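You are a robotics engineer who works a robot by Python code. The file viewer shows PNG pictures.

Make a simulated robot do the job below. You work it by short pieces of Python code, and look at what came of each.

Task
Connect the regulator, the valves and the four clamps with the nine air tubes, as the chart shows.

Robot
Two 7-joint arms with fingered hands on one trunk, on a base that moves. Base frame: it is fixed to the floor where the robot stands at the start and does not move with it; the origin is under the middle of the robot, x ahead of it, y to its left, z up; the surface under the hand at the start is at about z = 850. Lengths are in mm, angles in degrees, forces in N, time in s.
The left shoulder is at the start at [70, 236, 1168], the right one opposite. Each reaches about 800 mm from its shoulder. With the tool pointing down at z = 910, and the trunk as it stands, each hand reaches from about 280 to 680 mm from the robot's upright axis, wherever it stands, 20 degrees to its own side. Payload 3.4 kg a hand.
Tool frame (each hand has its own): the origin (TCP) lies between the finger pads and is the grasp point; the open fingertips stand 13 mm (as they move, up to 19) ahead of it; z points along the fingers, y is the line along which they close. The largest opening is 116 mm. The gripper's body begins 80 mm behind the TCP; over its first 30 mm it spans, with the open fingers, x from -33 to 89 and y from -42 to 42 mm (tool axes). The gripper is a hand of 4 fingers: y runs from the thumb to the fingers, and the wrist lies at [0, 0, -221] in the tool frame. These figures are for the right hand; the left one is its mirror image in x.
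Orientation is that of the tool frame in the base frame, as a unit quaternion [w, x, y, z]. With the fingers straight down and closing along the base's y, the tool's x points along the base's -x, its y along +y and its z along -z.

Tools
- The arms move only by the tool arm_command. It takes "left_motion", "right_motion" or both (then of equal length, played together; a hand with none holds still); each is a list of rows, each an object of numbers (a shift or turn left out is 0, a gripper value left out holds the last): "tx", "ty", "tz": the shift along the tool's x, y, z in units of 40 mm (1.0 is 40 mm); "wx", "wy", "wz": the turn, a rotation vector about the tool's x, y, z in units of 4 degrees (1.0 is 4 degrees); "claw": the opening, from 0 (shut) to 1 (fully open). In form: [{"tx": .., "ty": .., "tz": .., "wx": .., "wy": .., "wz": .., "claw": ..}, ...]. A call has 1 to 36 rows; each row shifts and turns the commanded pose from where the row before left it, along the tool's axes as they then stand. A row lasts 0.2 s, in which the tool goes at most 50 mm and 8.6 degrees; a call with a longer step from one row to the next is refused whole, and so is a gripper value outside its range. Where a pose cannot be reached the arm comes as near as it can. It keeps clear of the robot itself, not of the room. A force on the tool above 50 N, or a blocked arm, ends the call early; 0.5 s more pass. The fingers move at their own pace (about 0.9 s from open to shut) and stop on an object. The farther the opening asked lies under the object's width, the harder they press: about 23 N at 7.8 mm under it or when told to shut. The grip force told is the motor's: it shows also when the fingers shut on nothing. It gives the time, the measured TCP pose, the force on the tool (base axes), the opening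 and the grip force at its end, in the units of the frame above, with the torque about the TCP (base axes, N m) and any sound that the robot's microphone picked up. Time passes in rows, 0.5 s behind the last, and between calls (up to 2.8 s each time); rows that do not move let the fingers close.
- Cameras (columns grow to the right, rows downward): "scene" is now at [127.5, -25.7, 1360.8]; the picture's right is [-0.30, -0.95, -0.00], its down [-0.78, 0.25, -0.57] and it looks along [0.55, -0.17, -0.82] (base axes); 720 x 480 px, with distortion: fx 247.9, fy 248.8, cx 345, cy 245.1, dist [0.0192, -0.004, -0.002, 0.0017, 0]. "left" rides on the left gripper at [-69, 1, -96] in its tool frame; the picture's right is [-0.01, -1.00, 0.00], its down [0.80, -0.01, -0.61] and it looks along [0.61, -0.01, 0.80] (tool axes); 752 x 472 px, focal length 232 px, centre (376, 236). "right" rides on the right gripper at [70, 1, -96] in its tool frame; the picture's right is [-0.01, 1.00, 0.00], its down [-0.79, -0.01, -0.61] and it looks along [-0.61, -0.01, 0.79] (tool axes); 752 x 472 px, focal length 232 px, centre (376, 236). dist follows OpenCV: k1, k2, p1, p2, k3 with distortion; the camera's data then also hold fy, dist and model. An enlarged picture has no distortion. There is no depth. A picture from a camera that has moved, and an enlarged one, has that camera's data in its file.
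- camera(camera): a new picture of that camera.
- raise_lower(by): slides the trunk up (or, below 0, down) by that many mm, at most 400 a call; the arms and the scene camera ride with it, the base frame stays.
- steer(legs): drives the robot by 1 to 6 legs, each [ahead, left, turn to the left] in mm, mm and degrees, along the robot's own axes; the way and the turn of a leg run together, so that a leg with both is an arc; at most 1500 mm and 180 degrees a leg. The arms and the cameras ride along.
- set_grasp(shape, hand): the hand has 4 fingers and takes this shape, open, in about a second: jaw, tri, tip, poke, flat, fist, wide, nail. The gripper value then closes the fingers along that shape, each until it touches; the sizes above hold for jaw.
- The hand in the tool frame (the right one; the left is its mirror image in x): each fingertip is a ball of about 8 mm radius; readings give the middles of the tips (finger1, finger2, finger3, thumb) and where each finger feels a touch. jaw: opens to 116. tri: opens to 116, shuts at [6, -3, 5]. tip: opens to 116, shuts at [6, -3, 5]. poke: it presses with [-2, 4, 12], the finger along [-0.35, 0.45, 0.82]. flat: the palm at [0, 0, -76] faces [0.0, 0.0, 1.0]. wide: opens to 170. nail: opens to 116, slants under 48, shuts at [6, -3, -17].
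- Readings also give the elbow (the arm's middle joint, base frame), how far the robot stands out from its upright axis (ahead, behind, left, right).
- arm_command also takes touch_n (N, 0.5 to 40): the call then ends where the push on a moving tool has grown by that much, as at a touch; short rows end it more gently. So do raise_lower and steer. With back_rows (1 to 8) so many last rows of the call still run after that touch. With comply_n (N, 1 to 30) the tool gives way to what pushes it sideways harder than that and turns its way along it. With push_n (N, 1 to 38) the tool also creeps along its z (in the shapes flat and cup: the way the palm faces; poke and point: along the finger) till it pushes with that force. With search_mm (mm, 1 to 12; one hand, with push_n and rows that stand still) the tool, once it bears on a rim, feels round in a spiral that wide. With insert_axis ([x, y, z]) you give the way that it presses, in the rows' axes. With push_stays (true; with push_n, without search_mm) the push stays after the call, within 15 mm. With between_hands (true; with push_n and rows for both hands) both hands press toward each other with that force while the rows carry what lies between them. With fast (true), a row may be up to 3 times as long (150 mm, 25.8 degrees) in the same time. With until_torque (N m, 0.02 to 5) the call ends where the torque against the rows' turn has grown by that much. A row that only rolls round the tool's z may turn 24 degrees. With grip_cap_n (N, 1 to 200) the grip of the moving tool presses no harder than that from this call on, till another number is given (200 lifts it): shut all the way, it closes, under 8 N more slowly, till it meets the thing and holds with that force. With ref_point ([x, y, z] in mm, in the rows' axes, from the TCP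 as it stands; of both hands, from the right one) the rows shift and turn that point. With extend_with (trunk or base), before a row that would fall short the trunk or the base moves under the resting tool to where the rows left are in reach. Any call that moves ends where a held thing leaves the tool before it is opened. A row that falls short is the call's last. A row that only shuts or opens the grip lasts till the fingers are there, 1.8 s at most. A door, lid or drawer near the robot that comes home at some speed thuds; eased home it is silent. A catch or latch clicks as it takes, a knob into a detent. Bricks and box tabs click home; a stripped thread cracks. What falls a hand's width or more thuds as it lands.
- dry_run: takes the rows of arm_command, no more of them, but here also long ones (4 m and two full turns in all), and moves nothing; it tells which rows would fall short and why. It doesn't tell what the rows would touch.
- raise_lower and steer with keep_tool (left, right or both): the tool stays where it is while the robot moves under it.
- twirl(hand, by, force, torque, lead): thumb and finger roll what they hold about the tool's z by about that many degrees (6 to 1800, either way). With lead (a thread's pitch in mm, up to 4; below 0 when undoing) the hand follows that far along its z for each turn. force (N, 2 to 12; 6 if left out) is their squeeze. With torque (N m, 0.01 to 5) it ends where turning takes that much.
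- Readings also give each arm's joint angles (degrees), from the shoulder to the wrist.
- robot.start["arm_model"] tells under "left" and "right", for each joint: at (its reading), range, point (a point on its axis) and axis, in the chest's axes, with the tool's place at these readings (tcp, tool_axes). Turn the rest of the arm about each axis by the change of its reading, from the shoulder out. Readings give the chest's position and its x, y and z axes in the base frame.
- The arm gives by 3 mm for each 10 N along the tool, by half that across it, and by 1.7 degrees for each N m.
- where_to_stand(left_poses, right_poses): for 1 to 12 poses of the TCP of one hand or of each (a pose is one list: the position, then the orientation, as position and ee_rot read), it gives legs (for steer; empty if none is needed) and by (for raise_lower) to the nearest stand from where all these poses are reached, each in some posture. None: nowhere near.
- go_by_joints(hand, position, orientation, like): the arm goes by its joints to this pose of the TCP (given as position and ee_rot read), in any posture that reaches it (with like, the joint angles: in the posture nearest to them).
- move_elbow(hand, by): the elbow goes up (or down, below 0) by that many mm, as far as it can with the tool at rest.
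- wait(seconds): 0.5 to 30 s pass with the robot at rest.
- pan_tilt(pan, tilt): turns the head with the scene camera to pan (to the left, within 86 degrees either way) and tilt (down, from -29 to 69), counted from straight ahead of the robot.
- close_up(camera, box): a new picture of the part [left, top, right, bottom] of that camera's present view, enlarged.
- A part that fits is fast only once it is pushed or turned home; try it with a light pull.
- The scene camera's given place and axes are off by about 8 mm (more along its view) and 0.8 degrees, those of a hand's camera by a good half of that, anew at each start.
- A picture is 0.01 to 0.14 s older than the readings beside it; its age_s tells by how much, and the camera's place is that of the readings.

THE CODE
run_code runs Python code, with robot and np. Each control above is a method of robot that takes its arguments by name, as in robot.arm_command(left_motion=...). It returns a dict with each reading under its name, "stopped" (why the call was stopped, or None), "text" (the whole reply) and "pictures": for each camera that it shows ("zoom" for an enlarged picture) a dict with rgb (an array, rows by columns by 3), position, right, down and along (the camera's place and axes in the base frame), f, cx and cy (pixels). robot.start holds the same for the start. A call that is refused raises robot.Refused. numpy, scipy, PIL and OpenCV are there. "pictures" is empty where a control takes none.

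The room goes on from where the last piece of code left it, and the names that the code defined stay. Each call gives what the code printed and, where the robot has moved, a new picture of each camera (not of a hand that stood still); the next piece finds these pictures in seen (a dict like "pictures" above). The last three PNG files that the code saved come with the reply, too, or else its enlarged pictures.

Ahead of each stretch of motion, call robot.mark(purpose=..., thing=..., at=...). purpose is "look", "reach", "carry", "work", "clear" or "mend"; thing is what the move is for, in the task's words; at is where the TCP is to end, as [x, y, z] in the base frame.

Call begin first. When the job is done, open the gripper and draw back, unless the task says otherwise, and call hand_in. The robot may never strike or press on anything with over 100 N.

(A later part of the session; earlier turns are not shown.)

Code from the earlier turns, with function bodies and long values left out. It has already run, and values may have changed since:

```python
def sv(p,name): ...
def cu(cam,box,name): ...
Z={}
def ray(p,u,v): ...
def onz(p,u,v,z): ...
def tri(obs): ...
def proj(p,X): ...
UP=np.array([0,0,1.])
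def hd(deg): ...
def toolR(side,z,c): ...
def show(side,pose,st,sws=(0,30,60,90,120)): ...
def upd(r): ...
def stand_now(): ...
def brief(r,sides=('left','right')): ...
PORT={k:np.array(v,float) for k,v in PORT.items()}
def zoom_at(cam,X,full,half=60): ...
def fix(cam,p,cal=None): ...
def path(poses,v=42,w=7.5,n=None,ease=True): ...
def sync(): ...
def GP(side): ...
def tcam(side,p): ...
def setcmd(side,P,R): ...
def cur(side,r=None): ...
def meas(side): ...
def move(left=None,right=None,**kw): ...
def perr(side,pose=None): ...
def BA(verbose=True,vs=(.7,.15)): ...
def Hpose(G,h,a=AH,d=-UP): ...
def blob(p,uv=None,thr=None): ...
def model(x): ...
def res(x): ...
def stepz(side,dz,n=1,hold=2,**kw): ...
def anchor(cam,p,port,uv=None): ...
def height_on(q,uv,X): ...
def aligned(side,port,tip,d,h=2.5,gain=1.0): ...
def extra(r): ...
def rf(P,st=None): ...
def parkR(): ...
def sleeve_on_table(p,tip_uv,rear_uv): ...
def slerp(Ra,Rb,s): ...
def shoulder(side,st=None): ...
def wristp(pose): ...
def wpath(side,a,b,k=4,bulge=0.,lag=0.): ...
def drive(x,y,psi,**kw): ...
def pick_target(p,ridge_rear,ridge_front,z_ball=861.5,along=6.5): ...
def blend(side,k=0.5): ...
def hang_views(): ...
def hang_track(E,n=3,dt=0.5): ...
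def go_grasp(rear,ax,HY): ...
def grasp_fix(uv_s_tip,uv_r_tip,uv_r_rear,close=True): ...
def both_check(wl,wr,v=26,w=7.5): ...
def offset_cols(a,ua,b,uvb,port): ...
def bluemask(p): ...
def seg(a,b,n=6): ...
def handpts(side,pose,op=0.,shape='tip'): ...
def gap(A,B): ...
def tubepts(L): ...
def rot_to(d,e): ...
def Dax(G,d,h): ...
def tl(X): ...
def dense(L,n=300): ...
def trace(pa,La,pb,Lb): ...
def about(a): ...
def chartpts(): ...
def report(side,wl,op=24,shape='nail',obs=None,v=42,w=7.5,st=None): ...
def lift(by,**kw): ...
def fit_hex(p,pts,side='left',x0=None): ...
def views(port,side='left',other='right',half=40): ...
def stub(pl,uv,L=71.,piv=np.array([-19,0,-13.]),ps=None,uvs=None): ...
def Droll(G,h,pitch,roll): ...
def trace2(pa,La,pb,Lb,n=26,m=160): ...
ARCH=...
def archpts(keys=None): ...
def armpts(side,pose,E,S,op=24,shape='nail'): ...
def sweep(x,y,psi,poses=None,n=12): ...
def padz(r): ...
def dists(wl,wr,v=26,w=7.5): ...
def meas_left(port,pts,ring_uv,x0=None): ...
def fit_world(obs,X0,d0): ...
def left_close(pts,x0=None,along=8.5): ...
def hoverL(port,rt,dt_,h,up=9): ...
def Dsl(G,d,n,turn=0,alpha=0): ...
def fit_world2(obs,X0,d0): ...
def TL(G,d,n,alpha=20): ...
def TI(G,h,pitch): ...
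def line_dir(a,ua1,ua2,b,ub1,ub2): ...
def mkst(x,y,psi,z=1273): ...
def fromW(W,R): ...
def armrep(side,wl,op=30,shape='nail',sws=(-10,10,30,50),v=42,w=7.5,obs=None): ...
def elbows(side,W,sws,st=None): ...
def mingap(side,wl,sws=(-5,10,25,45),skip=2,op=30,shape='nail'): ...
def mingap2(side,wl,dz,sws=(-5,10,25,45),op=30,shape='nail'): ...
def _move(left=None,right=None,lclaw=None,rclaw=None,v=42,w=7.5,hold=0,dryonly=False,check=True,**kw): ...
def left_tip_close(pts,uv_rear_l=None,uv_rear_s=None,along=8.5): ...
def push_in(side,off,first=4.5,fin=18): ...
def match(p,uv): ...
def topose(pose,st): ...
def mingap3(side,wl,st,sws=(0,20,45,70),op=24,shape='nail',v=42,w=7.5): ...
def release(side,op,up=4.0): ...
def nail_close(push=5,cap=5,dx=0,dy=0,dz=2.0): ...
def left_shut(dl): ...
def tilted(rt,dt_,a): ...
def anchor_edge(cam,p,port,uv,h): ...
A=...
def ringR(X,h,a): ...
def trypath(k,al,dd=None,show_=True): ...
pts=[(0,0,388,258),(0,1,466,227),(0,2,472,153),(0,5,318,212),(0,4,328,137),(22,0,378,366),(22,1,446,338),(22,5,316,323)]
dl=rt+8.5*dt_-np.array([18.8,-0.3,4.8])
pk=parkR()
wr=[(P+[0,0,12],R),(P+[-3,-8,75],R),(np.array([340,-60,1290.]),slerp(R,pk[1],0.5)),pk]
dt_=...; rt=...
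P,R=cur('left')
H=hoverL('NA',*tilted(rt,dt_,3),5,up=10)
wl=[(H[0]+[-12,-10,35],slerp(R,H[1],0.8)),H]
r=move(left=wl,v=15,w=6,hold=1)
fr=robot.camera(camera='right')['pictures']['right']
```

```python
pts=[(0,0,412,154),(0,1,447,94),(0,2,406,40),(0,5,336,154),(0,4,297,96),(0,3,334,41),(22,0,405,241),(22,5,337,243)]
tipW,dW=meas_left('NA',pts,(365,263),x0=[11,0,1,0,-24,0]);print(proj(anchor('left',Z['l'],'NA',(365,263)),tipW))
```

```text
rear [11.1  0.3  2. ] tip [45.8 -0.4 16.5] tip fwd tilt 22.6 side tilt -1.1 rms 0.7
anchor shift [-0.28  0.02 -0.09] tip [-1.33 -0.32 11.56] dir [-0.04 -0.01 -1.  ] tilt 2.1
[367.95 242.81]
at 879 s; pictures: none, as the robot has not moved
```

```python
robot.mark(purpose='work',thing='blue tube end into clamp N port A',at=[434,59,960])
r=push_in('left',np.array([-1.2,-0.3,11.3]))
Z['l']=cu('left',[346,230,416,310],'a.png')
```

```text
enter None [434.3, 58.4, 972.8] [0.5, -0.3, 3.4] []
 home None [432.3, 57.9, 959.5] [-0.2, -1.0, 18.4] hand depth 16.7 gf 22.9 ['heard: snap']
at 883 s; pictures: scene, left, a.png
```

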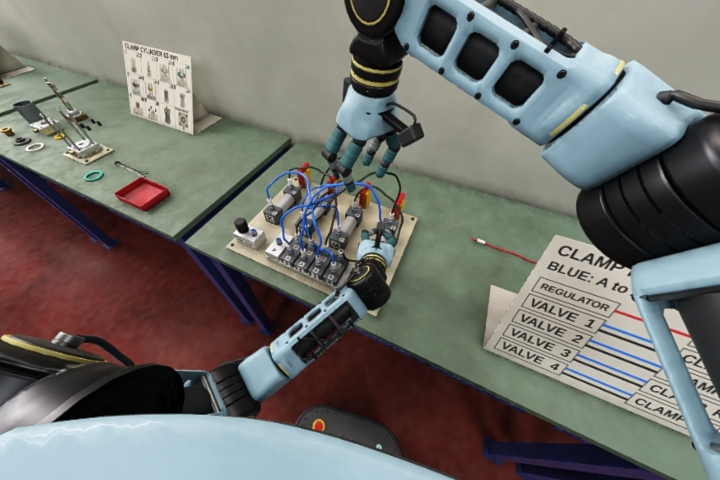

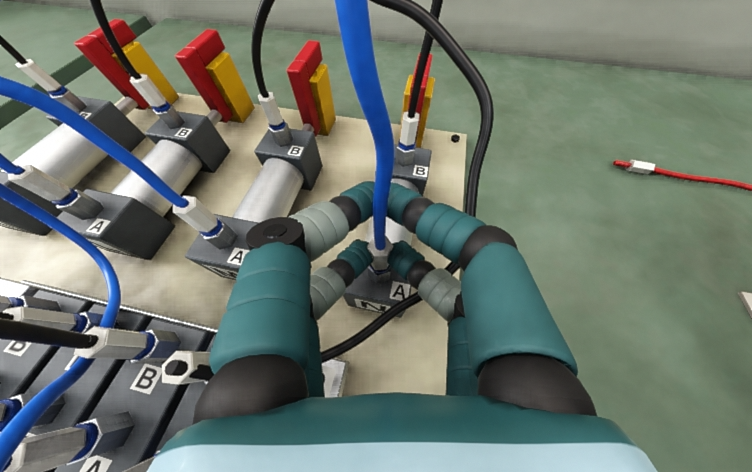

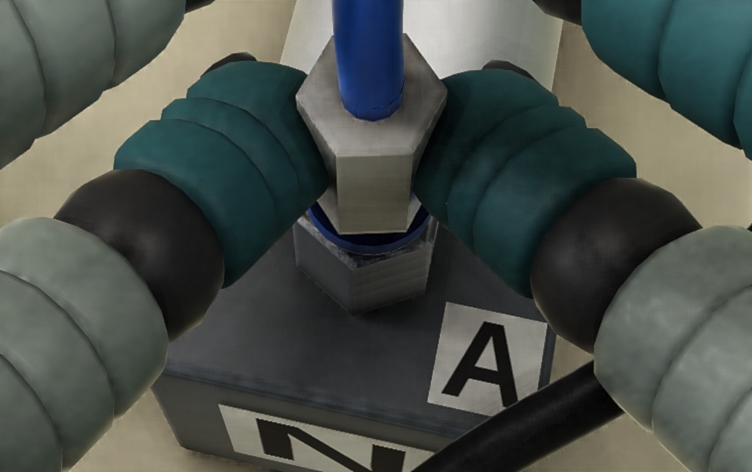

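```python
robot.mark(purpose='clear',thing='blue tube end in clamp N port A',at=[335,52,965])
r=release('left',24,up=5.0);blend('left',0.9)
P,R=cur('left');wl=[(P+[-25,-2,12],R),TI([335,52,955],8,12)]
mingap3('left',[cur('left')]+wl,stand_now(),sws=(0,20,45),op=24,shape='tip',v=20,w=6)
r=move(left=wl,v=20,w=6,hold=1);brief(r,['left'])
Z['l']=cu('left',[150,60,560,330],'a.png')
fr=robot.camera(camera='right')['pictures']['right'];Z['r']=zoom_at('right',[410,80,940],fr,110);sv(Z['r'],'b.png')
```

```text
8 rows; chart [240. 240. 240.] loops [-6. -6. -6.] wall 462 wrist 377 418
t 885.6 stopped: None | base [-125.9, -16.9, 3.0] chest z 1277.6
  left [334.1, 49.8, 975.2] F [0.1, 0.5, -0.9] w 23.5 gf 0.0 q [-12.   5. -46. 111. -74. -54. 161.] E [-106.  227. 1005.]
  > left joints allow a turn about the tool's z of: [360.0, -10.0]
  > stops so far: 1, the hardest at 51 N
at 886 s; pictures: scene, left, a.png, b.png
```

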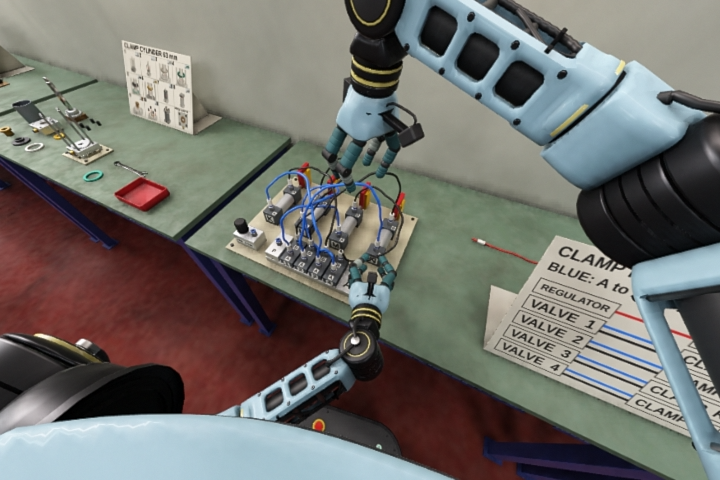

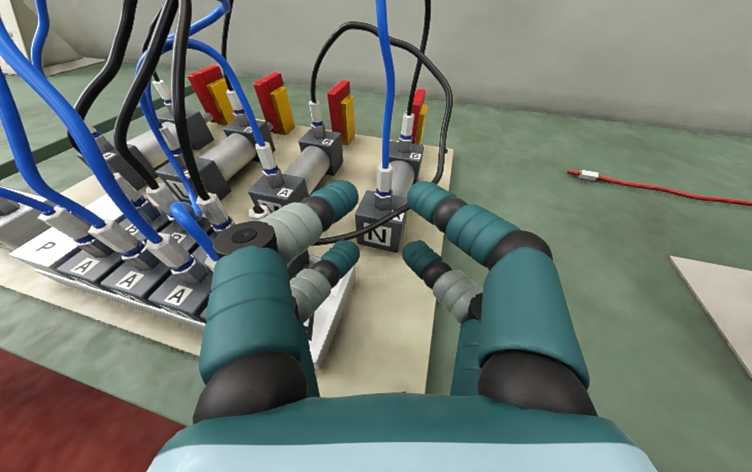

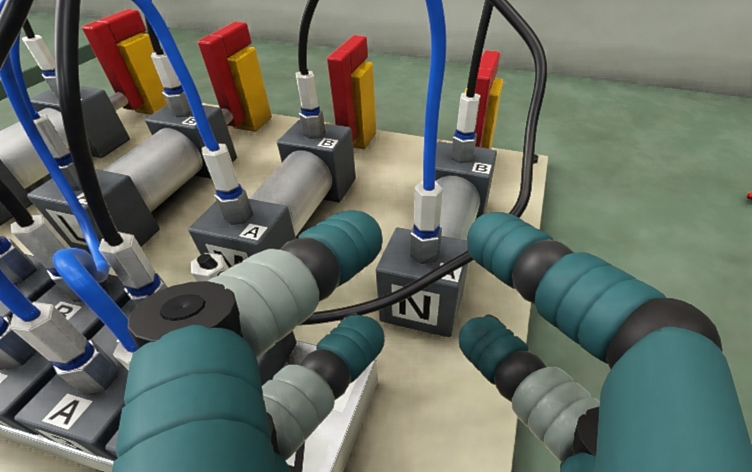

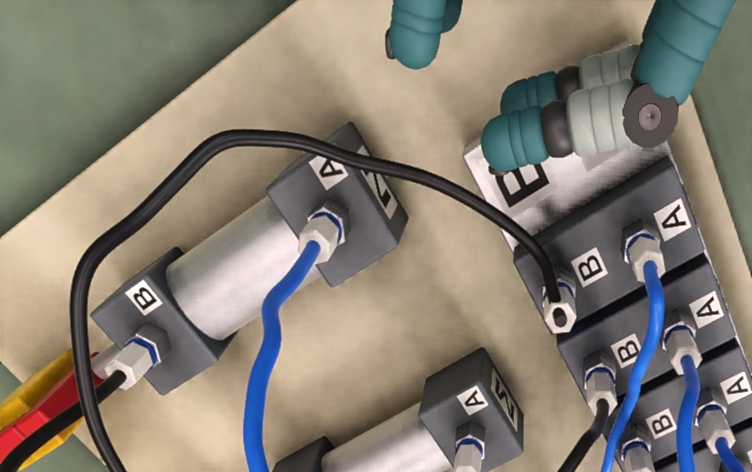

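```python
pr=fix('right',Z['r']);pl=fix('left',Z['l'])
Lr=[(548,268),(520,232),(480,205),(440,183),(390,168),(340,155),(290,141),(235,137),(200,155),(160,196),(105,243),(82,275),(79,330),(88,400),(105,455)]
Ll=[(290,319),(330,316),(380,303),(420,284),(465,260),(500,232),(520,207),(527,170),(533,120),(541,70),(528,35),(500,2)]
for uv in dense(Lr,16):
    B=dense(Ll,200);o=min((tri([(pr,*uv),(pl,*bb)])[1][0],i) for i,bb in enumerate(B));Y,e=tri([(pr,*uv),(pl,*B[o[1]])]);print(np.round(uv),np.round(B[o[1]]),Y.round(),e[0])
Z['s']=cu('scene',[315,245,395,300],'a.png')
Z['r2']=zoom_at('right',[362,130,935],fr,25);sv(Z['r2'],'b.png')
# the new blue arch
Z['s1']=cu('scene',[280,150,430,290],'c.png')
```

```text
[548. 268.] [290. 319.] [363. 123. 919.] 8.04
[517. 230.] [300. 318.] [361. 109. 924.] 0.24
[476. 203.] [345. 312.] [370.  90. 922.] 0.25
[431. 180.] [385. 301.] [379.  73. 922.] 0.09
[384. 166.] [422. 283.] [391.  57. 925.] 0.15
[336. 154.] [454. 266.] [404.  43. 927.] 0.03
[288. 141.] [533.  49.] [ 385.   30. 1028.] 0.05
[239. 137.] [527. 170.] [414.  18. 975.] 0.02
[196. 159.] [521. 204.] [448.  11. 936.] 0.01
[161. 195.] [530. 146.] [456.  12. 965.] 0.01
[124. 227.] [533. 120.] [475.  11. 970.] 0.03
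[ 91. 263.] [540.  67.] [484.  12. 992.] 0.01
[ 80. 310.] [528.  35.] [ 495.   20. 1002.] 0.05
[ 83. 359.] [508.  11.] [ 506.   31. 1008.] 0.06
[ 90. 408.] [437. 275.] [1109.   74.  220.] 1.14
[105. 455.] [418. 285.] [1648.  184. -400.] 0.46
at 886 s; pictures: a.png, b.png, c.png
```

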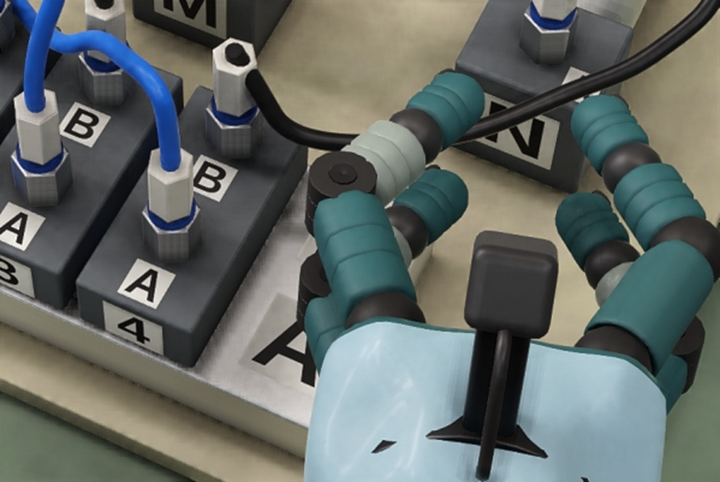

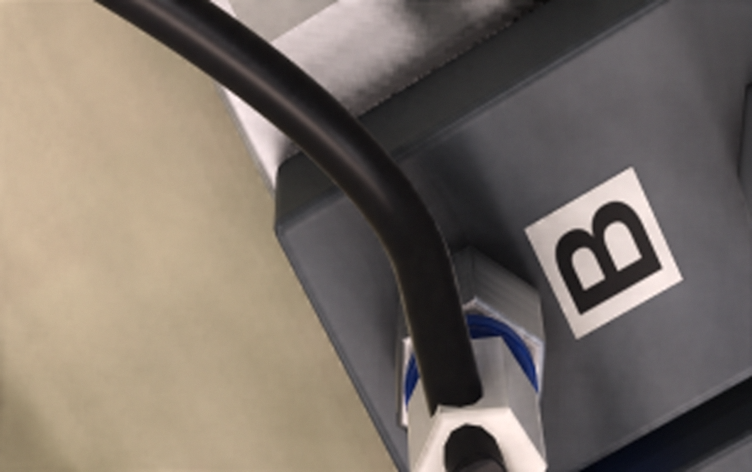

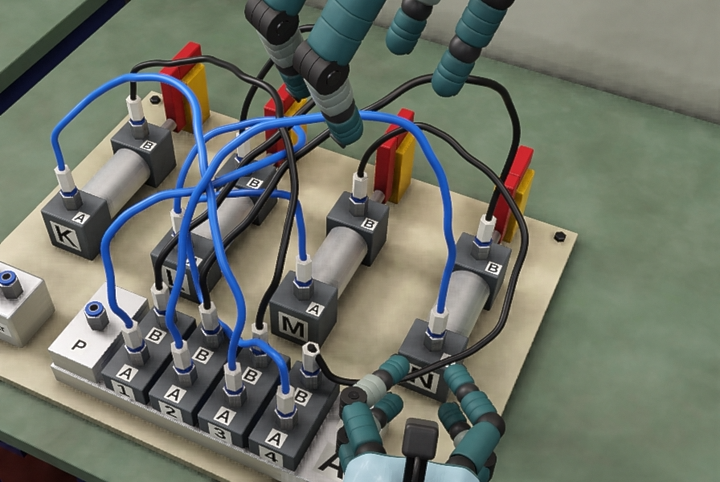

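```python
print('plate corner',tri([(pr,465,152),(pl,377,360)]),'N cap top front right',tri([(pr,352,124),(pl,463,266)]),'N cap top front left',tri([(pr,396,213),(pl,377,262)]))
ARCH['4B']=np.array([(364,144,950),(362,125,930),(361,109,924),(370,90,922),(379,73,922),(391,57,925),(404,43,927),(425,22,930),(448,11,936),(460,11,960),(484,12,992),(506,31,1008),(528,66,1022),(546,98,1027),(555,131,1016),(560,157,977)],float)
ARCH['2A']=np.array([(334,239,949),(334,238,990),(345,230,1020),(358,220,1050),(372,203,1085),(388,175,1120),(402,140,1140),(416,100,1130),(426,72,1090),(430,62,1030),(430,60,952)],float)
ps=fix('scene',Z['s1']);print([tuple(int(v) for v in proj(ps,X)) for X in ARCH['2A']]);print([tuple(int(v) for v in proj(pr,X)) for X in ARCH['2A']])
def rollL(P,h,p,ro):
    s,c=np.sin(np.radians(p)),np.cos(np.radians(p));z=c*hd(h)-s*UP;u=c*UP+s*hd(h);return np.array(P,float),toolR('left',z,np.cos(np.radians(ro))*u+np.sin(np.radians(ro))*hd(h-90))
C=np.array([375,80,922.]);Rg=rollL(C,31,52,90)[1];zg=Rg[:,2];Tg=(C+9*zg,Rg);print(Tg[0].round(),wristp(Tg).round())
show('left',Tg,stand_now(),(0,20,45,70))
A=handpts('left',Tg,22,'tip');print('lowest',(A[0][:,2]-A[1]).min().round(),{k:round(gap(A,archpts([k]))) for k in ('2A','4A','3B','4B')},'NA fitting',round(gap(A,(seg(PORT['NA']-[0,0,25],PORT['NA']+[0,0,24]),np.full(len(seg(PORT['NA'],PORT['NA']+1)),9.5)))))
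for x in (19,-19):
    for s in (1,-1): print((Tg[0]+Rg@[x,s*19,5]).round(),(Tg[0]+Rg@[x,s*47,-39]).round())
wl=[rollL([338,52,970],20,32,48),(Tg[0]-45*zg,Rg),Tg];move(left=wl,v=20,w=7,dryonly=True)
print([round(gap(handpts('left',p,24,'tip'),archpts())) for p in path([cur('left')]+wl,20,7)])
```

```text
plate corner (array([366.75,  76.69, 889.64]), [0.4, 0.4]) N cap top front right (array([387.37,  39.12, 942.37]), [0.15, 0.15]) N cap top front left (array([397.01,  76.45, 930.22]), [3.82, 3.82])
[(178, 344), (173, 311), (185, 275), (201, 236), (228, 191), (276, 143), (337, 115), (405, 129), (445, 177), (450, 240), (439, 309)]
[(719, 444), (734, 486), (715, 523), (687, 564), (644, 610), (566, 647), (457, 642), (323, 550), (254, 422), (268, 325), (310, 251)]
[380.  83. 915.] [ 263.   13. 1089.]
    0 [ 12.  -8. -35.  94. -34. -90.  58.] E [  13.  173. 1020.] clr 106
    0 [  12.   -8.  -35.   94.  146.   90. -122.] E [  13.  173. 1020.] clr 106
    20 [ 22.   3. -47.  94. -19. -96.  71.] E [  53.  225. 1031.] clr 117
    20 [  22.    3.  -47.   94.  162.   96. -109.] E [  53.  225. 1031.] clr 117
    45 [ 38.  14. -66.  94.   2. -98.  88.] E [ 106.  274. 1071.] clr 157
    70 [ 57.  18. -88.  94.  22. -95. 105.] E [ 155.  295. 1133.] clr 219
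    70 [  57.   18.  -88.   94. -158.   95.  -75.] E [ 155.  295. 1133.] clr 219
Traceback (most recent call last):
  File "code441", line 9, in <module>
    A=handpts('left',Tg,22,'tip');print('lowest',(A[0][:,2]-A[1]).min().round(),{k:round(gap(A,archpts([k]))) for k in ('2A','4A','3B','4B')},'NA fitting',round(gap(A,(seg(PORT['NA']-[0,0,25],PORT['NA']+[0,0,24]),np.full(len(seg(PORT['NA'],PORT['NA']+1)),9.5)))))
                                                                                                                                                                 ~~~^^^^^^^^^^^^^^^^^^^^^^^^^^^^^^^^^^^^^^^^^^^^^^^^^^^^^^^^^^^^^^^^^^^^^^^^^^^^^^^^^^^^^^^^^^^^^^^^^
  File "code117", line 11, in gap
    def gap(A,B): return (np.linalg.norm(A[0][:,None]-B[0][None],axis=2)-A[1][:,None]-B[1][None]).min()
                                                      ~~~~^^^^^^
TypeError: list indices must be integers or slices, not NoneType
at 886 s; pictures: none, as the robot has not moved
```

```python
print([onz(pr,*uv,906).round() for uv in ((352,124),(396,213),(333,285),(268,189))],[onz(pr,*uv,905).round() for uv in ((515,258),(667,157))])
C=np.array([375,80,923.]);Rg=rollL(C,31,54,90)[1];zg=Rg[:,2];Tg=(C+7*zg,Rg)
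NAf=(np.array(seg(PORT['NA']-[0,0,25],PORT['NA']+[0,0,24])),);NAf=(NAf[0],np.full(len(NAf[0]),9.5))
A=handpts('left',Tg,22,'tip');print('lowest',(A[0][:,2]-A[1]).min().round(),{k:round(gap(A,archpts([k]))) for k in ('2A','4A','3B','4B')},'NA fitting',round(gap(A,NAf)))
for x in (19,-19):
    for s in (1,-1): print((Tg[0]+Rg@[x,s*19,5]).round(),(Tg[0]+Rg@[x,s*47,-39]).round())
wl=[rollL([338,52,970],20,32,48),(Tg[0]-45*zg,Rg),Tg];move(left=wl,v=20,w=7,dryonly=True)
print([round(gap(handpts('left',p,24,'tip'),archpts())) for p in path([cur('left')]+wl,20,7)])
up=[rollL([372,88,965],28,44,80),rollL([368,108,1015],20,30,55)]
print([round(gap(handpts('left',p,2,'tip'),archpts(['2A','4A','3B','3A']))) for p in path([Tg]+up,15,6)])
print([(Rg.T@(X-Tg[0])).round().tolist() for X in ARCH['4B'][2:7]])
```

```text
[array([396.,  40., 906.]), array([404.,  75., 906.]), array([449.,  80., 906.]), array([443.,  35., 906.])] [array([372., 122., 905.]), array([295., 128., 905.])]
lowest 893.0 {'2A': 17, '4A': 56, '3B': 58, '4B': 9} NA fitting 12
[384. 108. 924.] [382. 106. 977.]
[358.  92. 902.] [316.  67. 921.]
[404.  75. 924.] [401.  74. 977.]
[378.  59. 902.] [336.  34. 921.]
17 rows; every row is in reach
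[41, 42, 43, 44, 45, 46, 46, 47, 47, 46, 44, 41, 37, 32, 26, 13, 7, 10]
[20, 24, 27, 29, 31, 35, 39, 42, 39, 37]
[[32.0, 3.0, -6.0], [11.0, 0.0, -6.0], [-8.0, -1.0, -6.0], [-28.0, 3.0, -8.0], [-47.0, 7.0, -7.0]]
at 886 s; pictures: scene
```

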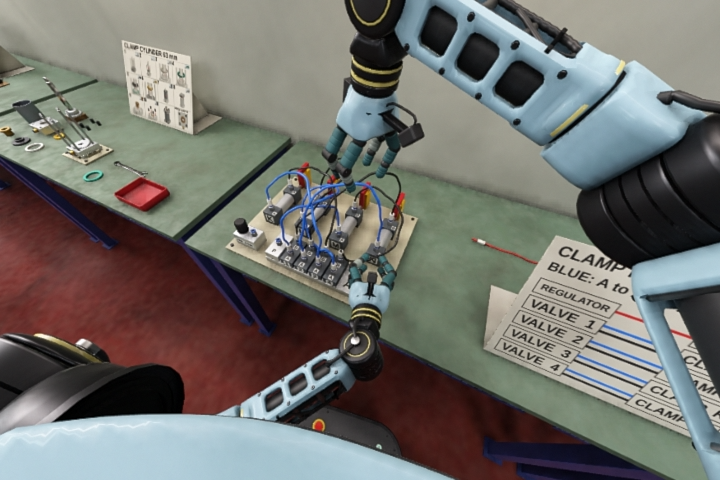

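```python
robot.mark(purpose='mend',thing='folded black tube at valve 4 port B: take it loosely in the fingers',at=[float(x) for x in Tg[0].round()])
r=move(left=wl[:2]+[(Tg[0]-16*zg,Rg)],v=20,w=7,lclaw=22);brief(r,['left']);perr('left')
Z['l']=cu('left',[256,150,496,330],'a.png')
t=tcam('left',Z['l']);P,R=meas('left');print([tuple(int(v) for v in proj(fix('left',Z['l']),X)) for X in ARCH['4B'][1:7]])
```

```text
t 889.2 stopped: None | base [-125.9, -16.9, 3.0] chest z 1277.0
  left [372.1, 77.1, 930.9] F [0.1, 0.9, 1.2] w 21.5 gf 0.1 q [ 14.  -6. -38.  98. -30. -96.  59.] E [  23.  181. 1019.]
  > left joints allow a turn about the tool's z of: [310.0, 0.0]
  > stops so far: 1, the hardest at 51 N
  err left [ 1.6 -0.2  0.6] [ 0.2 -0.1  0.2]
[(333, 332), (377, 296), (392, 226), (400, 152), (385, 57), (360, -57)]
at 889 s; pictures: scene, left, a.png
```

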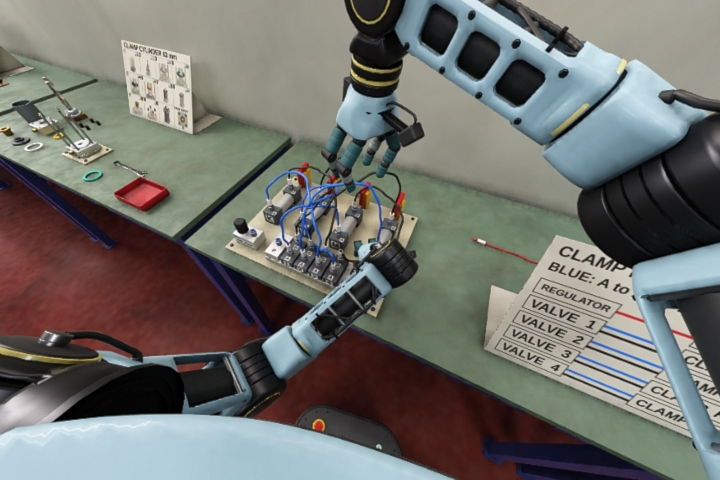

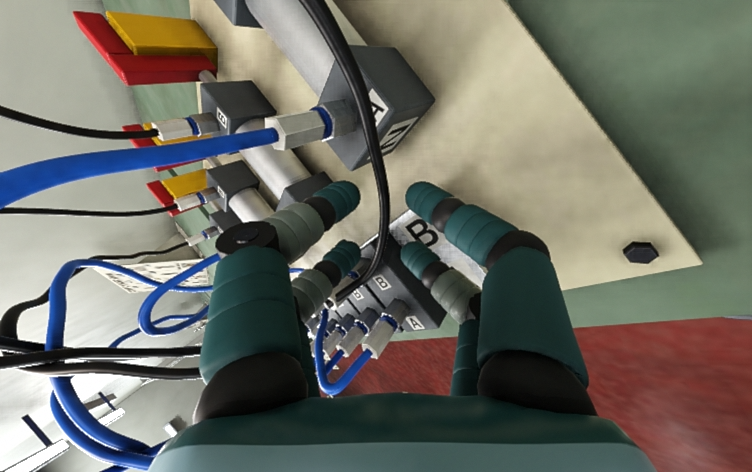

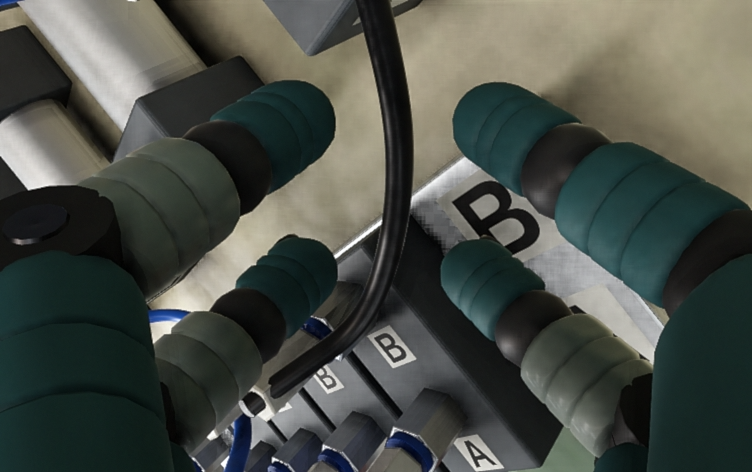

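```python
r=move(left=[Tg],v=8,touch_n=5,check=False);print(r['stopped'],r['left_position'],r['left_ft_force'],r.get('left_touch'))
if not r['stopped']:
    r=upd(robot.arm_command(left_motion=[{"claw":0.0},{"tz":0}],grip_cap_n=8));print(r['left_grip_width'],r['left_grip_force'],r['left_ft_force'],r.get('left_touch'))
    Z['l']=cu('left',[256,150,496,330],'a.png')
    robot.mark(purpose='mend',thing='folded black tube at valve 4 port B: lift the fold out',at=[368,108,1015])
    r=move(left=up,v=12,w=6,touch_n=4);brief(r,['left'])
    Z['l2']=cu('left',[226,130,526,400],'b.png')
    fr=robot.camera(camera='right')['pictures']['right'];Z['r']=zoom_at('right',[380,120,980],fr,90);sv(Z['r'],'c.png')
```

```text
None [380.3, 81.4, 916.8] [0.1, -0.1, 0.8] None
0.0 8.2 [-0.4, 0.1, 0.4] None
t 896.8 stopped: None | base [-125.9, -16.8, 3.0] chest z 1277.5
  left [369.0, 108.1, 1013.5] F [0.9, 0.8, -1.8] w 0.0 gf 8.0 q [  2.   2. -40. 118. -45. -81.  85.] E [ -32.  215. 1006.]
  > left joints allow a turn about the tool's z of: [360.0, -50.0]
  > stops so far: 1, the hardest at 51 N
at 897 s; pictures: scene, left, a.png, b.png, c.png
```

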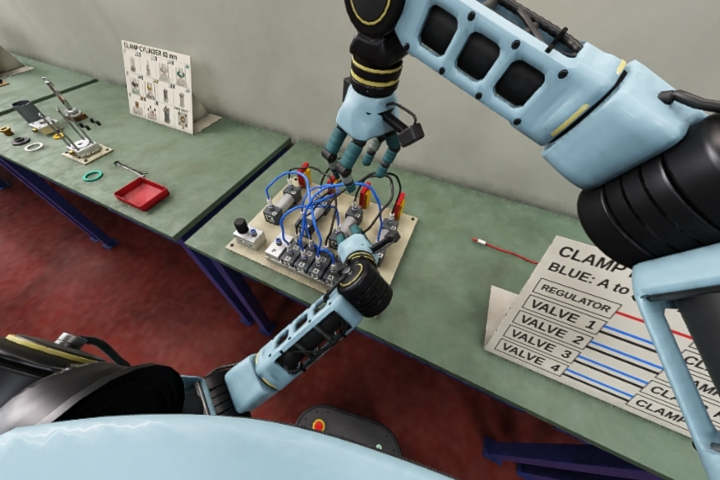

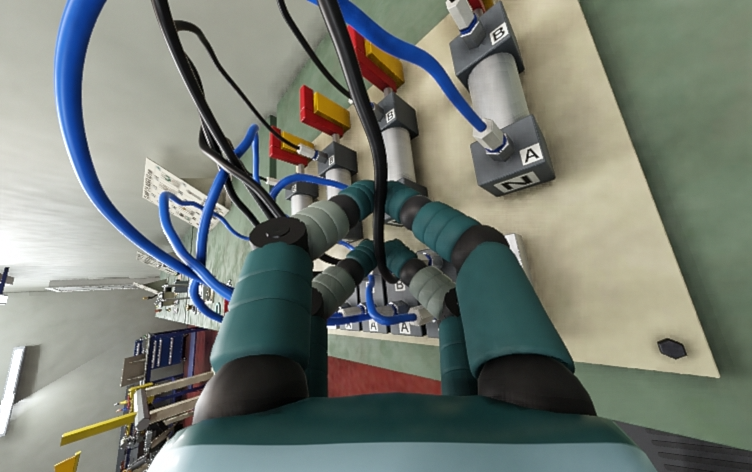

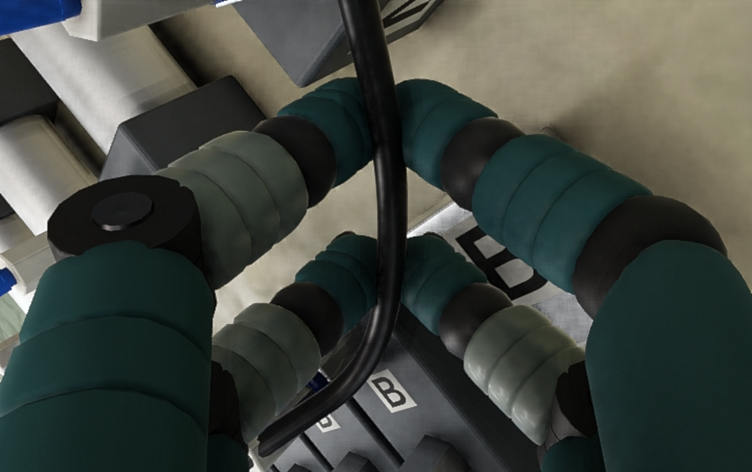

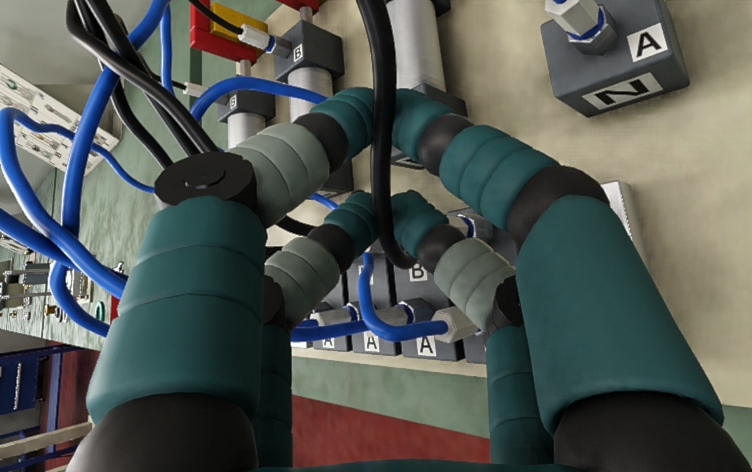

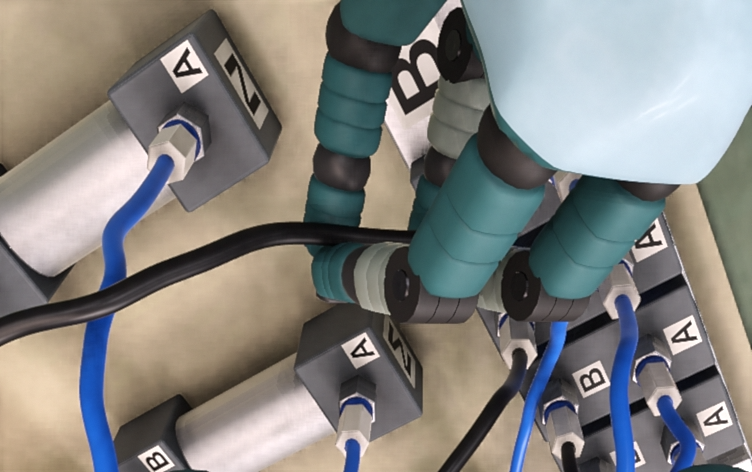

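```python
Z['s']=cu('scene',[315,225,375,285],'a.png');print(proj(fix('scene',Z['s']),PORT['4B']+[0,0,24]))
Z['l']=cu('left',[370,240,450,310],'b.png');print(proj(fix('left',Z['l']),PORT['4B']+[0,0,24]))
```

```text
[325.25 209.92]
[361.55 131.97]
at 897 s; pictures: a.png, b.png
```

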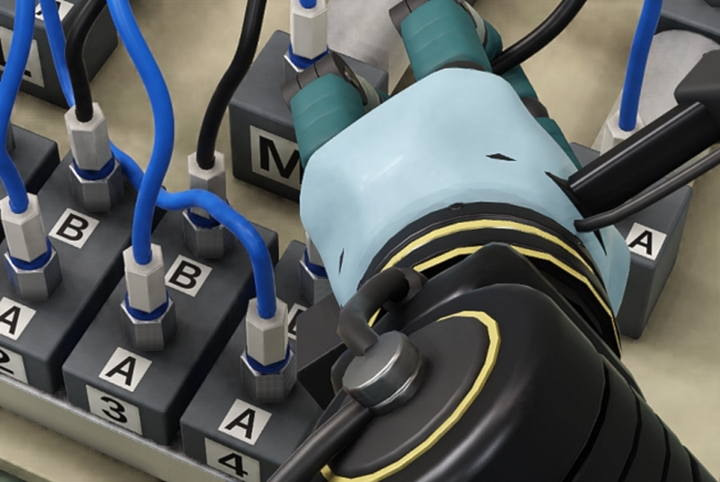

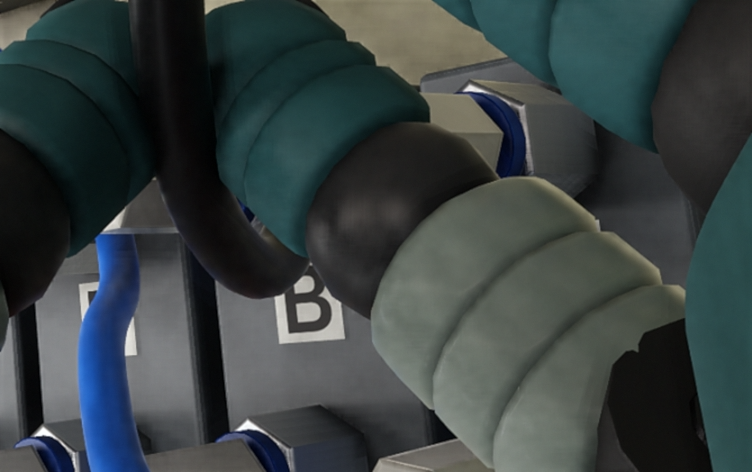

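```python
q=fix('left',Z['l']);o,dv=ray(q,262,265);S4=PORT['4B']+[0,0,26];print(q['f'],o.round(),(S4-o)@q['along'])
for L in (140,150,160,170,180): 
    Y=o+dv*L/(dv@q['along']);print(L,round(3*q['f']/L,1),Y.round(),(Y-S4).round(),np.linalg.norm(Y-S4).round())
P,R=meas('left');print((P+R@[19,0,-5]).round(),(P+R@[-19,0,-5]).round())
Z['r']=zoom_at('right',S4+[0,0,20],fr,30);sv(Z['r'],'a.png');print(proj(fix('right',Z['r']),S4))
```

```text
1562.9 [ 330.   37. 1100.] 184.1680963001382
140 33.5 [346. 128. 991.] [-18. -16.  40.] 47.0
150 31.3 [347. 134. 983.] [-17. -10.  32.] 38.0
160 29.3 [349. 141. 976.] [-16.  -3.  25.] 29.0
170 27.6 [350. 147. 968.] [-14.   3.  17.] 22.0
180 26.0 [351. 154. 960.] [-13.  10.   9.] 19.0
[ 354.  119. 1007.] [ 375.   94. 1025.]
[392.48 231.14]
at 897 s; pictures: a.png
```

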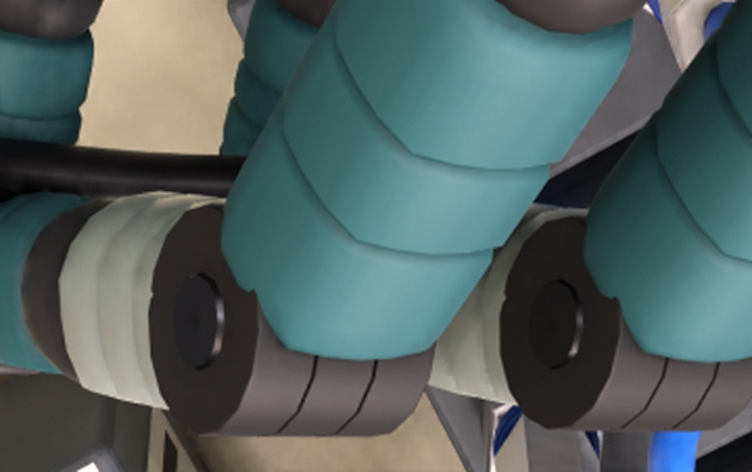

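```python
P,R=cur('left')
robot.mark(purpose='clear',thing='black tube at valve 4 port B',at=[300,70,1060])
r=upd(robot.arm_command(left_motion=[{"claw":30/116},{"tz":0}]))
wl=[(P-35*R[:,2],R),rollL([300,75,1065],10,32,25)]
r=move(left=wl,v=20,w=6,hold=3);brief(r,['left'])
fl=robot.camera(camera='left')['pictures']['left'];Z['l']=zoom_at('left',S4+[20,-20,20],fl,130);sv(Z['l'],'a.png')
fr=robot.camera(camera='right')['pictures']['right'];Z['r']=zoom_at('right',[420,90,980],fr,130);sv(Z['r'],'b.png')
Z['s1']=cu('scene',[280,150,430,290],'c.png')
```

```text
t 900.3 stopped: None | base [-125.9, -16.9, 3.0] chest z 1276.6
  left [300.1, 75.7, 1064.8] F [0.0, 0.2, 0.9] w 31.2 gf 0.0 q [ -8.  -3. -46. 135. -48. -84.  98.] E [ -85.  188. 1009.]
  > left joints allow a turn about the tool's z of: [360.0, -20.0]
  > stops so far: 1, the hardest at 51 N
at 901 s; pictures: scene, left, a.png, b.png, c.png
```

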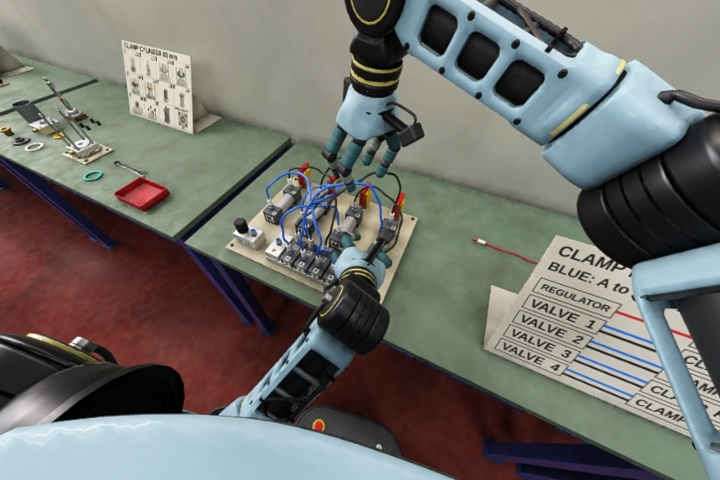

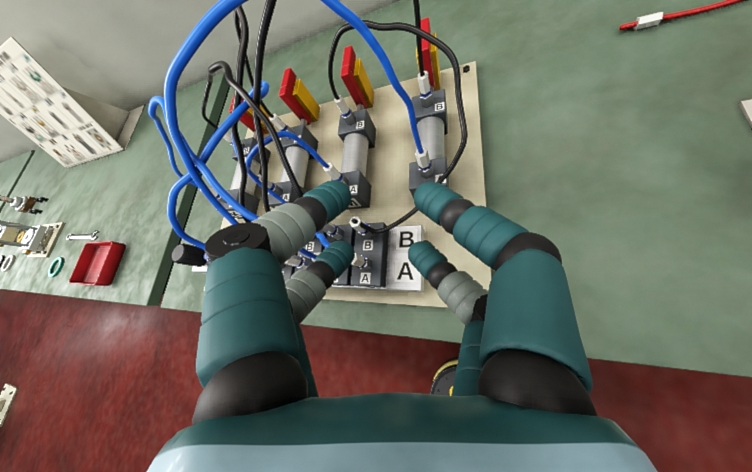

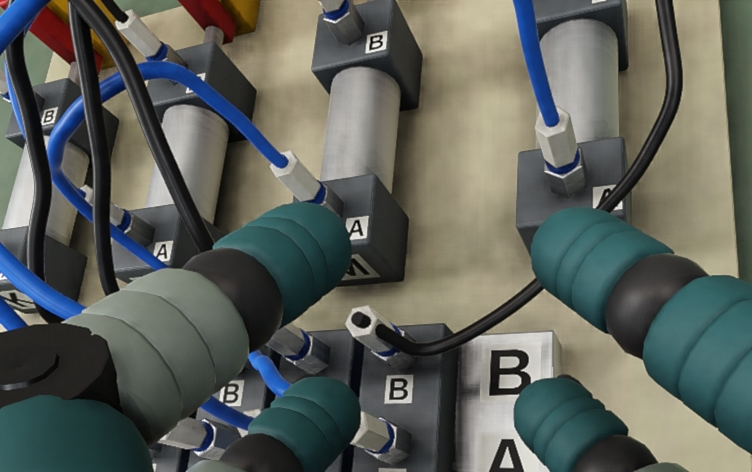

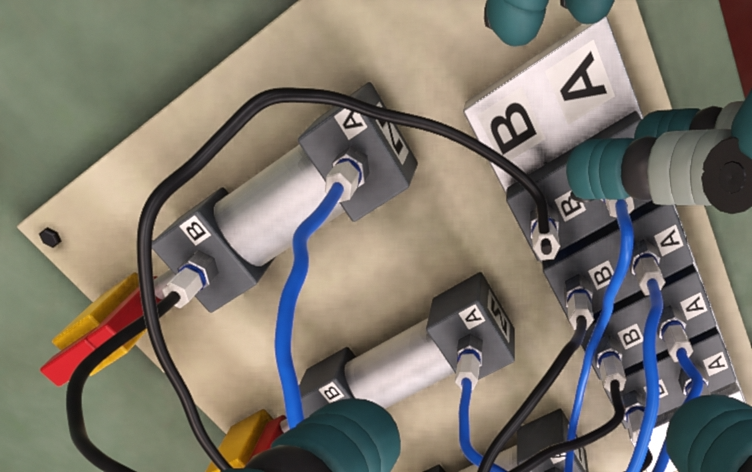

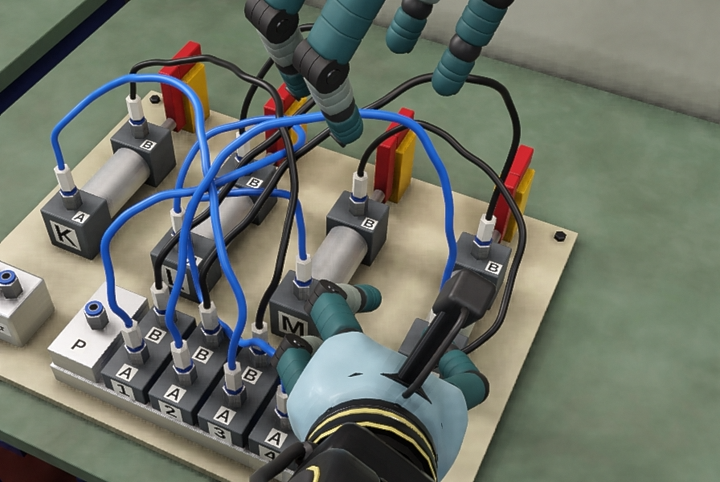

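```python
pr=fix('right',Z['r']);pl=fix('left',Z['l'])
print('valve 4 rear right top corner',tri([(pr,509,193),(pl,455,324)]))
print('stub',tri([(pr,547,243),(pl,362,320)]))
Lr=[(544,228),(540,200),(525,180),(500,160),(470,141),(430,123),(390,113),(340,99),(280,95)]
Ll=[(378,330),(400,344),(420,350),(445,346),(480,326),(515,303),(545,282),(600,215),(640,165),(665,120)]
for uv in dense(Lr,14):
    B=dense(Ll,200);o=min((tri([(pr,*uv),(pl,*bb)])[1][0],i) for i,bb in enumerate(B));Y,e=tri([(pr,*uv),(pl,*B[o[1]])]);print(np.round(uv),np.round(B[o[1]]),Y.round(),e[0])
Z['l2']=zoom_at('left',S4+[0,-15,-10],fl,30);sv(Z['l2'],'a.png')
Z['r2']=zoom_at('right',S4+[0,-15,-10],fr,28);sv(Z['r2'],'b.png')
```

```text
valve 4 rear right top corner (array([369.14, 117.07, 913.9 ]), [1.82, 1.82])
stub (array([359.19, 138.9 , 958.79]), [0.0, 0.0])
[544. 228.] [385. 334.] [359. 137. 941.] 0.0
[541. 204.] [413. 348.] [356. 129. 930.] 0.06
[528. 183.] [442. 346.] [356. 119. 924.] 0.0
[509. 167.] [468. 333.] [359. 106. 927.] 0.07
[489. 153.] [493. 317.] [363.  95. 928.] 0.1
[469. 140.] [518. 301.] [368.  84. 929.] 0.15
[446. 130.] [541. 285.] [375.  75. 924.] 0.02
[424. 121.] [562. 262.] [380.  65. 931.] 0.05
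[400. 115.] [580. 239.] [387.  57. 932.] 0.05
[376. 109.] [601. 214.] [394.  48. 937.] 0.08
[353. 103.] [619. 191.] [400.  39. 940.] 0.12
[329.  98.] [638. 168.] [407.  32. 940.] 0.01
[304.  97.] [653. 141.] [415.  24. 944.] 0.03
[280.  95.] [665. 120.] [424.  18. 941.] 0.71
at 901 s; pictures: a.png, b.png
```

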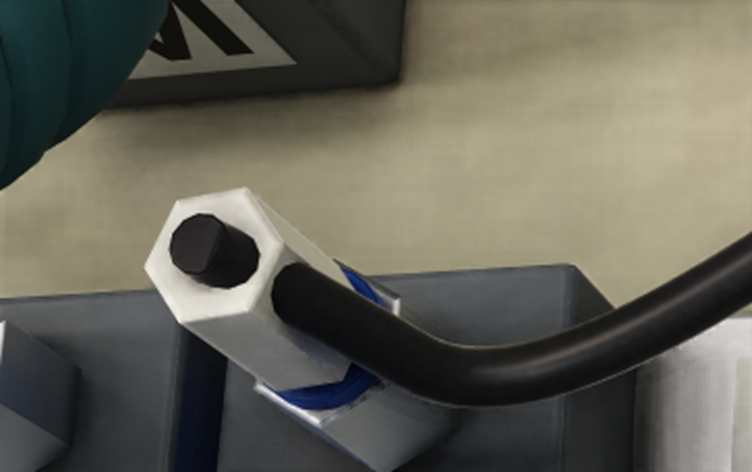

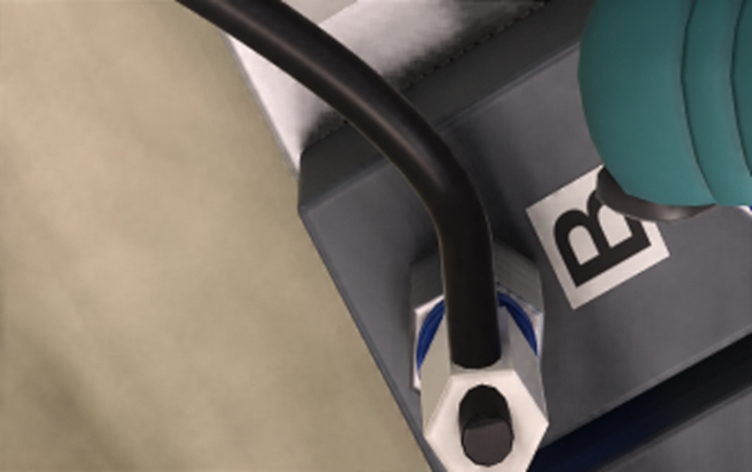

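```python
def notchL(N,h,p,ro):
    R=rollL(N,h,p,ro)[1];return np.array(N,float)-R@np.array([19,0,-5.]),R
blend('left',0.9);blend('right',0.9)
Tg=notchL([364,103,922],24,70,90);zg=Tg[1][:,2]
arc=[notchL([361,116,930],16,70,90),notchL([361,119,942],12,70,90),notchL([362,121,956],10,68,86),notchL([363,126,970],10,64,74),notchL([364,133,981],10,58,58)]
show('left',Tg,stand_now(),(20,45,70));show('left',arc[-1],stand_now(),(20,45,70))
wl=[rollL([335,72,1000],18,55,65),(Tg[0]-45*zg,Tg[1]),(Tg[0]-16*zg,Tg[1])]
P,R=cur('right');pk=parkR();wr=[(np.array([345,-20,1290.]),slerp(R,pk[1],0.4)),pk]
both_check(wl,wr,v=25,w=7);move(left=wl+[Tg]+arc,v=20,w=7,dryonly=True);move(right=wr,v=30,w=7,dryonly=True)
S4seg=np.array(seg(PORT['4B']-[0,0,20],PORT['4B']+[0,0,0]));S4s=np.array(seg(PORT['4B'],PORT['4B']+[0,0,24]));FIT=(np.vstack([S4seg,S4s]),np.r_[[9.3]*len(S4seg),[7]*len(S4s)])
for p in path([cur('left')]+wl,25,7)[::2]+[Tg]: print('in',round(gap(handpts('left',p,22,'tip'),archpts(['2A','4A','3B','3A']))),round(gap(handpts('left',p,22,'tip'),FIT)),end=';')
print()
for p in path([Tg]+arc,6,6): 
    A=handpts('left',p,0,'tip');print((p[0]+p[1]@[19,0,-5]).round(),{k:round(gap(A,archpts([k]))) for k in ('2A','4A','3B','3A')},'fit',round(gap(A,FIT)),'low',(A[0][:,2]-A[1]).min().round())
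```

```text
20 [  26.    4.  -39.   94.    2. -102.   58.] E [  72.  234. 1040.] clr 126
    45 [ 40.  17. -58.  94.  23. -98.  75.] E [ 115.  291. 1081.] clr 167
    45 [  40.   17.  -58.   94. -157.   98. -105.] E [ 115.  291. 1081.] clr 167
    70 [ 59.  24. -81.  94.  42. -88.  90.] E [ 156.  321. 1147.] clr 233
    70 [  59.   24.  -81.   94. -138.   88.  -90.] E [ 156.  321. 1147.] clr 233
    20 [  20.   10.  -34.  112.   -1. -100.   73.] E [  47.  263. 1030.] clr 116
    45 [ 36.  26. -51. 112.  17. -97.  93.] E [  91.  334. 1079.] clr 165
    45 [  36.   26.  -51.  112. -163.   97.  -87.] E [  91.  334. 1079.] clr 165
    70 [ 58.  36. -76. 112.  33. -88. 111.] E [ 131.  374. 1157.] clr 243
    70 [  58.   36.  -76.  112. -147.   88.  -69.] E [ 131.  374. 1157.] clr 243
ends apart max 545 hands apart min 70
20 rows; every row is in reach
15 rows; every row is in reach
in 85 117;in 73 103;in 59 83;in 49 63;in 46 44;in 26 26;in 17 20;in 15 19;
[364. 103. 922.] {'2A': 18, '4A': 52, '3B': 53, '3A': 73} fit 19 low 901.0
[363. 106. 923.] {'2A': 20, '4A': 48, '3B': 50, '3A': 69} fit 16 low 902.0
[362. 111. 925.] {'2A': 24, '4A': 41, '3B': 46, '3A': 64} fit 12 low 904.0
[361. 115. 929.] {'2A': 27, '4A': 34, '3B': 42, '3A': 59} fit 8 low 908.0
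[361. 117. 934.] {'2A': 29, '4A': 29, '3B': 40, '3A': 57} fit 7 low 913.0
[361. 119. 940.] {'2A': 29, '4A': 27, '3B': 38, '3A': 57} fit 7 low 918.0
[361. 119. 945.] {'2A': 30, '4A': 25, '3B': 36, '3A': 57} fit 7 low 924.0
[361. 120. 950.] {'2A': 31, '4A': 26, '3B': 34, '3A': 57} fit 7 low 929.0
[362. 121. 956.] {'2A': 32, '4A': 26, '3B': 32, '3A': 57} fit 6 low 934.0
[362. 122. 960.] {'2A': 34, '4A': 27, '3B': 27, '3A': 54} fit 5 low 939.0
[362. 124. 965.] {'2A': 37, '4A': 28, '3B': 23, '3A': 51} fit 5 low 943.0
[363. 126. 969.] {'2A': 40, '4A': 28, '3B': 19, '3A': 48} fit 6 low 948.0
[363. 127. 973.] {'2A': 43, '4A': 28, '3B': 15, '3A': 43} fit 7 low 951.0
[363. 130. 976.] {'2A': 45, '4A': 29, '3B': 12, '3A': 39} fit 7 low 955.0
[364. 132. 980.] {'2A': 42, '4A': 29, '3B': 11, '3A': 34} fit 9 low 958.0
[364. 133. 981.] {'2A': 40, '4A': 29, '3B': 10, '3A': 31} fit 9 low 960.0
at 901 s; pictures: scene
```

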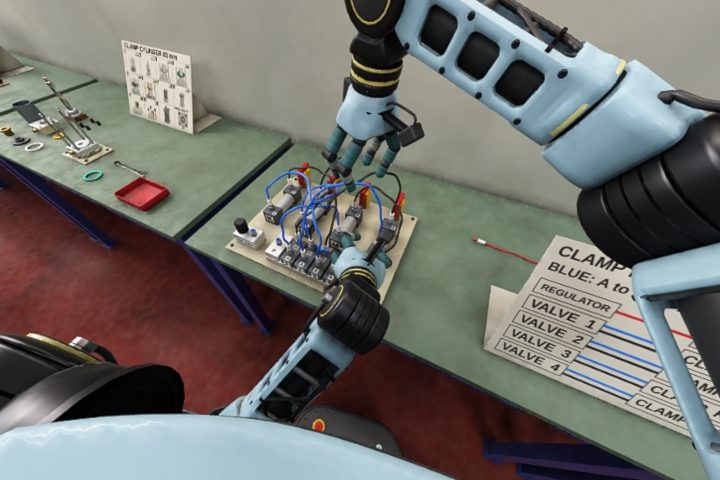

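```python
robot.mark(purpose='mend',thing='folded black tube at valve 4 port B: take it close to the sleeve',at=[float(x) for x in Tg[0].round()])
r=move(left=wl,right=wr,v=28,w=7,lclaw=22,rclaw=34);brief(r);perr('left')
Z['l']=cu('left',[256,170,496,350],'a.png')
print([tuple(int(v) for v in proj(fix('left',Z['l']),X)) for X in ARCH['4B'][0:6]])
```

```text
t 905.7 stopped: None | base [-125.9, -16.9, 3.0] chest z 1278.3
  left [368.6, 83.5, 932.5] F [0.2, 0.9, -0.5] w 21.3 gf 0.1 q [  19.   -7.  -29.   97.  -12. -103.   46.] E [  41.  184. 1031.]
  right [331.4, -277.3, 1353.3] F [-0.4, -0.3, -0.2] w 33.8 gf 0.0 q [ 97.  79. -50. 113. 108. -90. -84.] E [  42. -509. 1305.]
  > left joints allow a turn about the tool's z of: [270.0, 0.0]
  > right joints allow a turn about the tool's z of: [250.0, -90.0]
  > stops so far: 1, the hardest at 51 N
  err left [ 0.3 -0.6  0.2] [-0.1 -0.   0. ]
[(280, 380), (348, 284), (386, 233), (389, 155), (386, 75), (359, -20)]
at 906 s; pictures: scene, right, left, a.png
```

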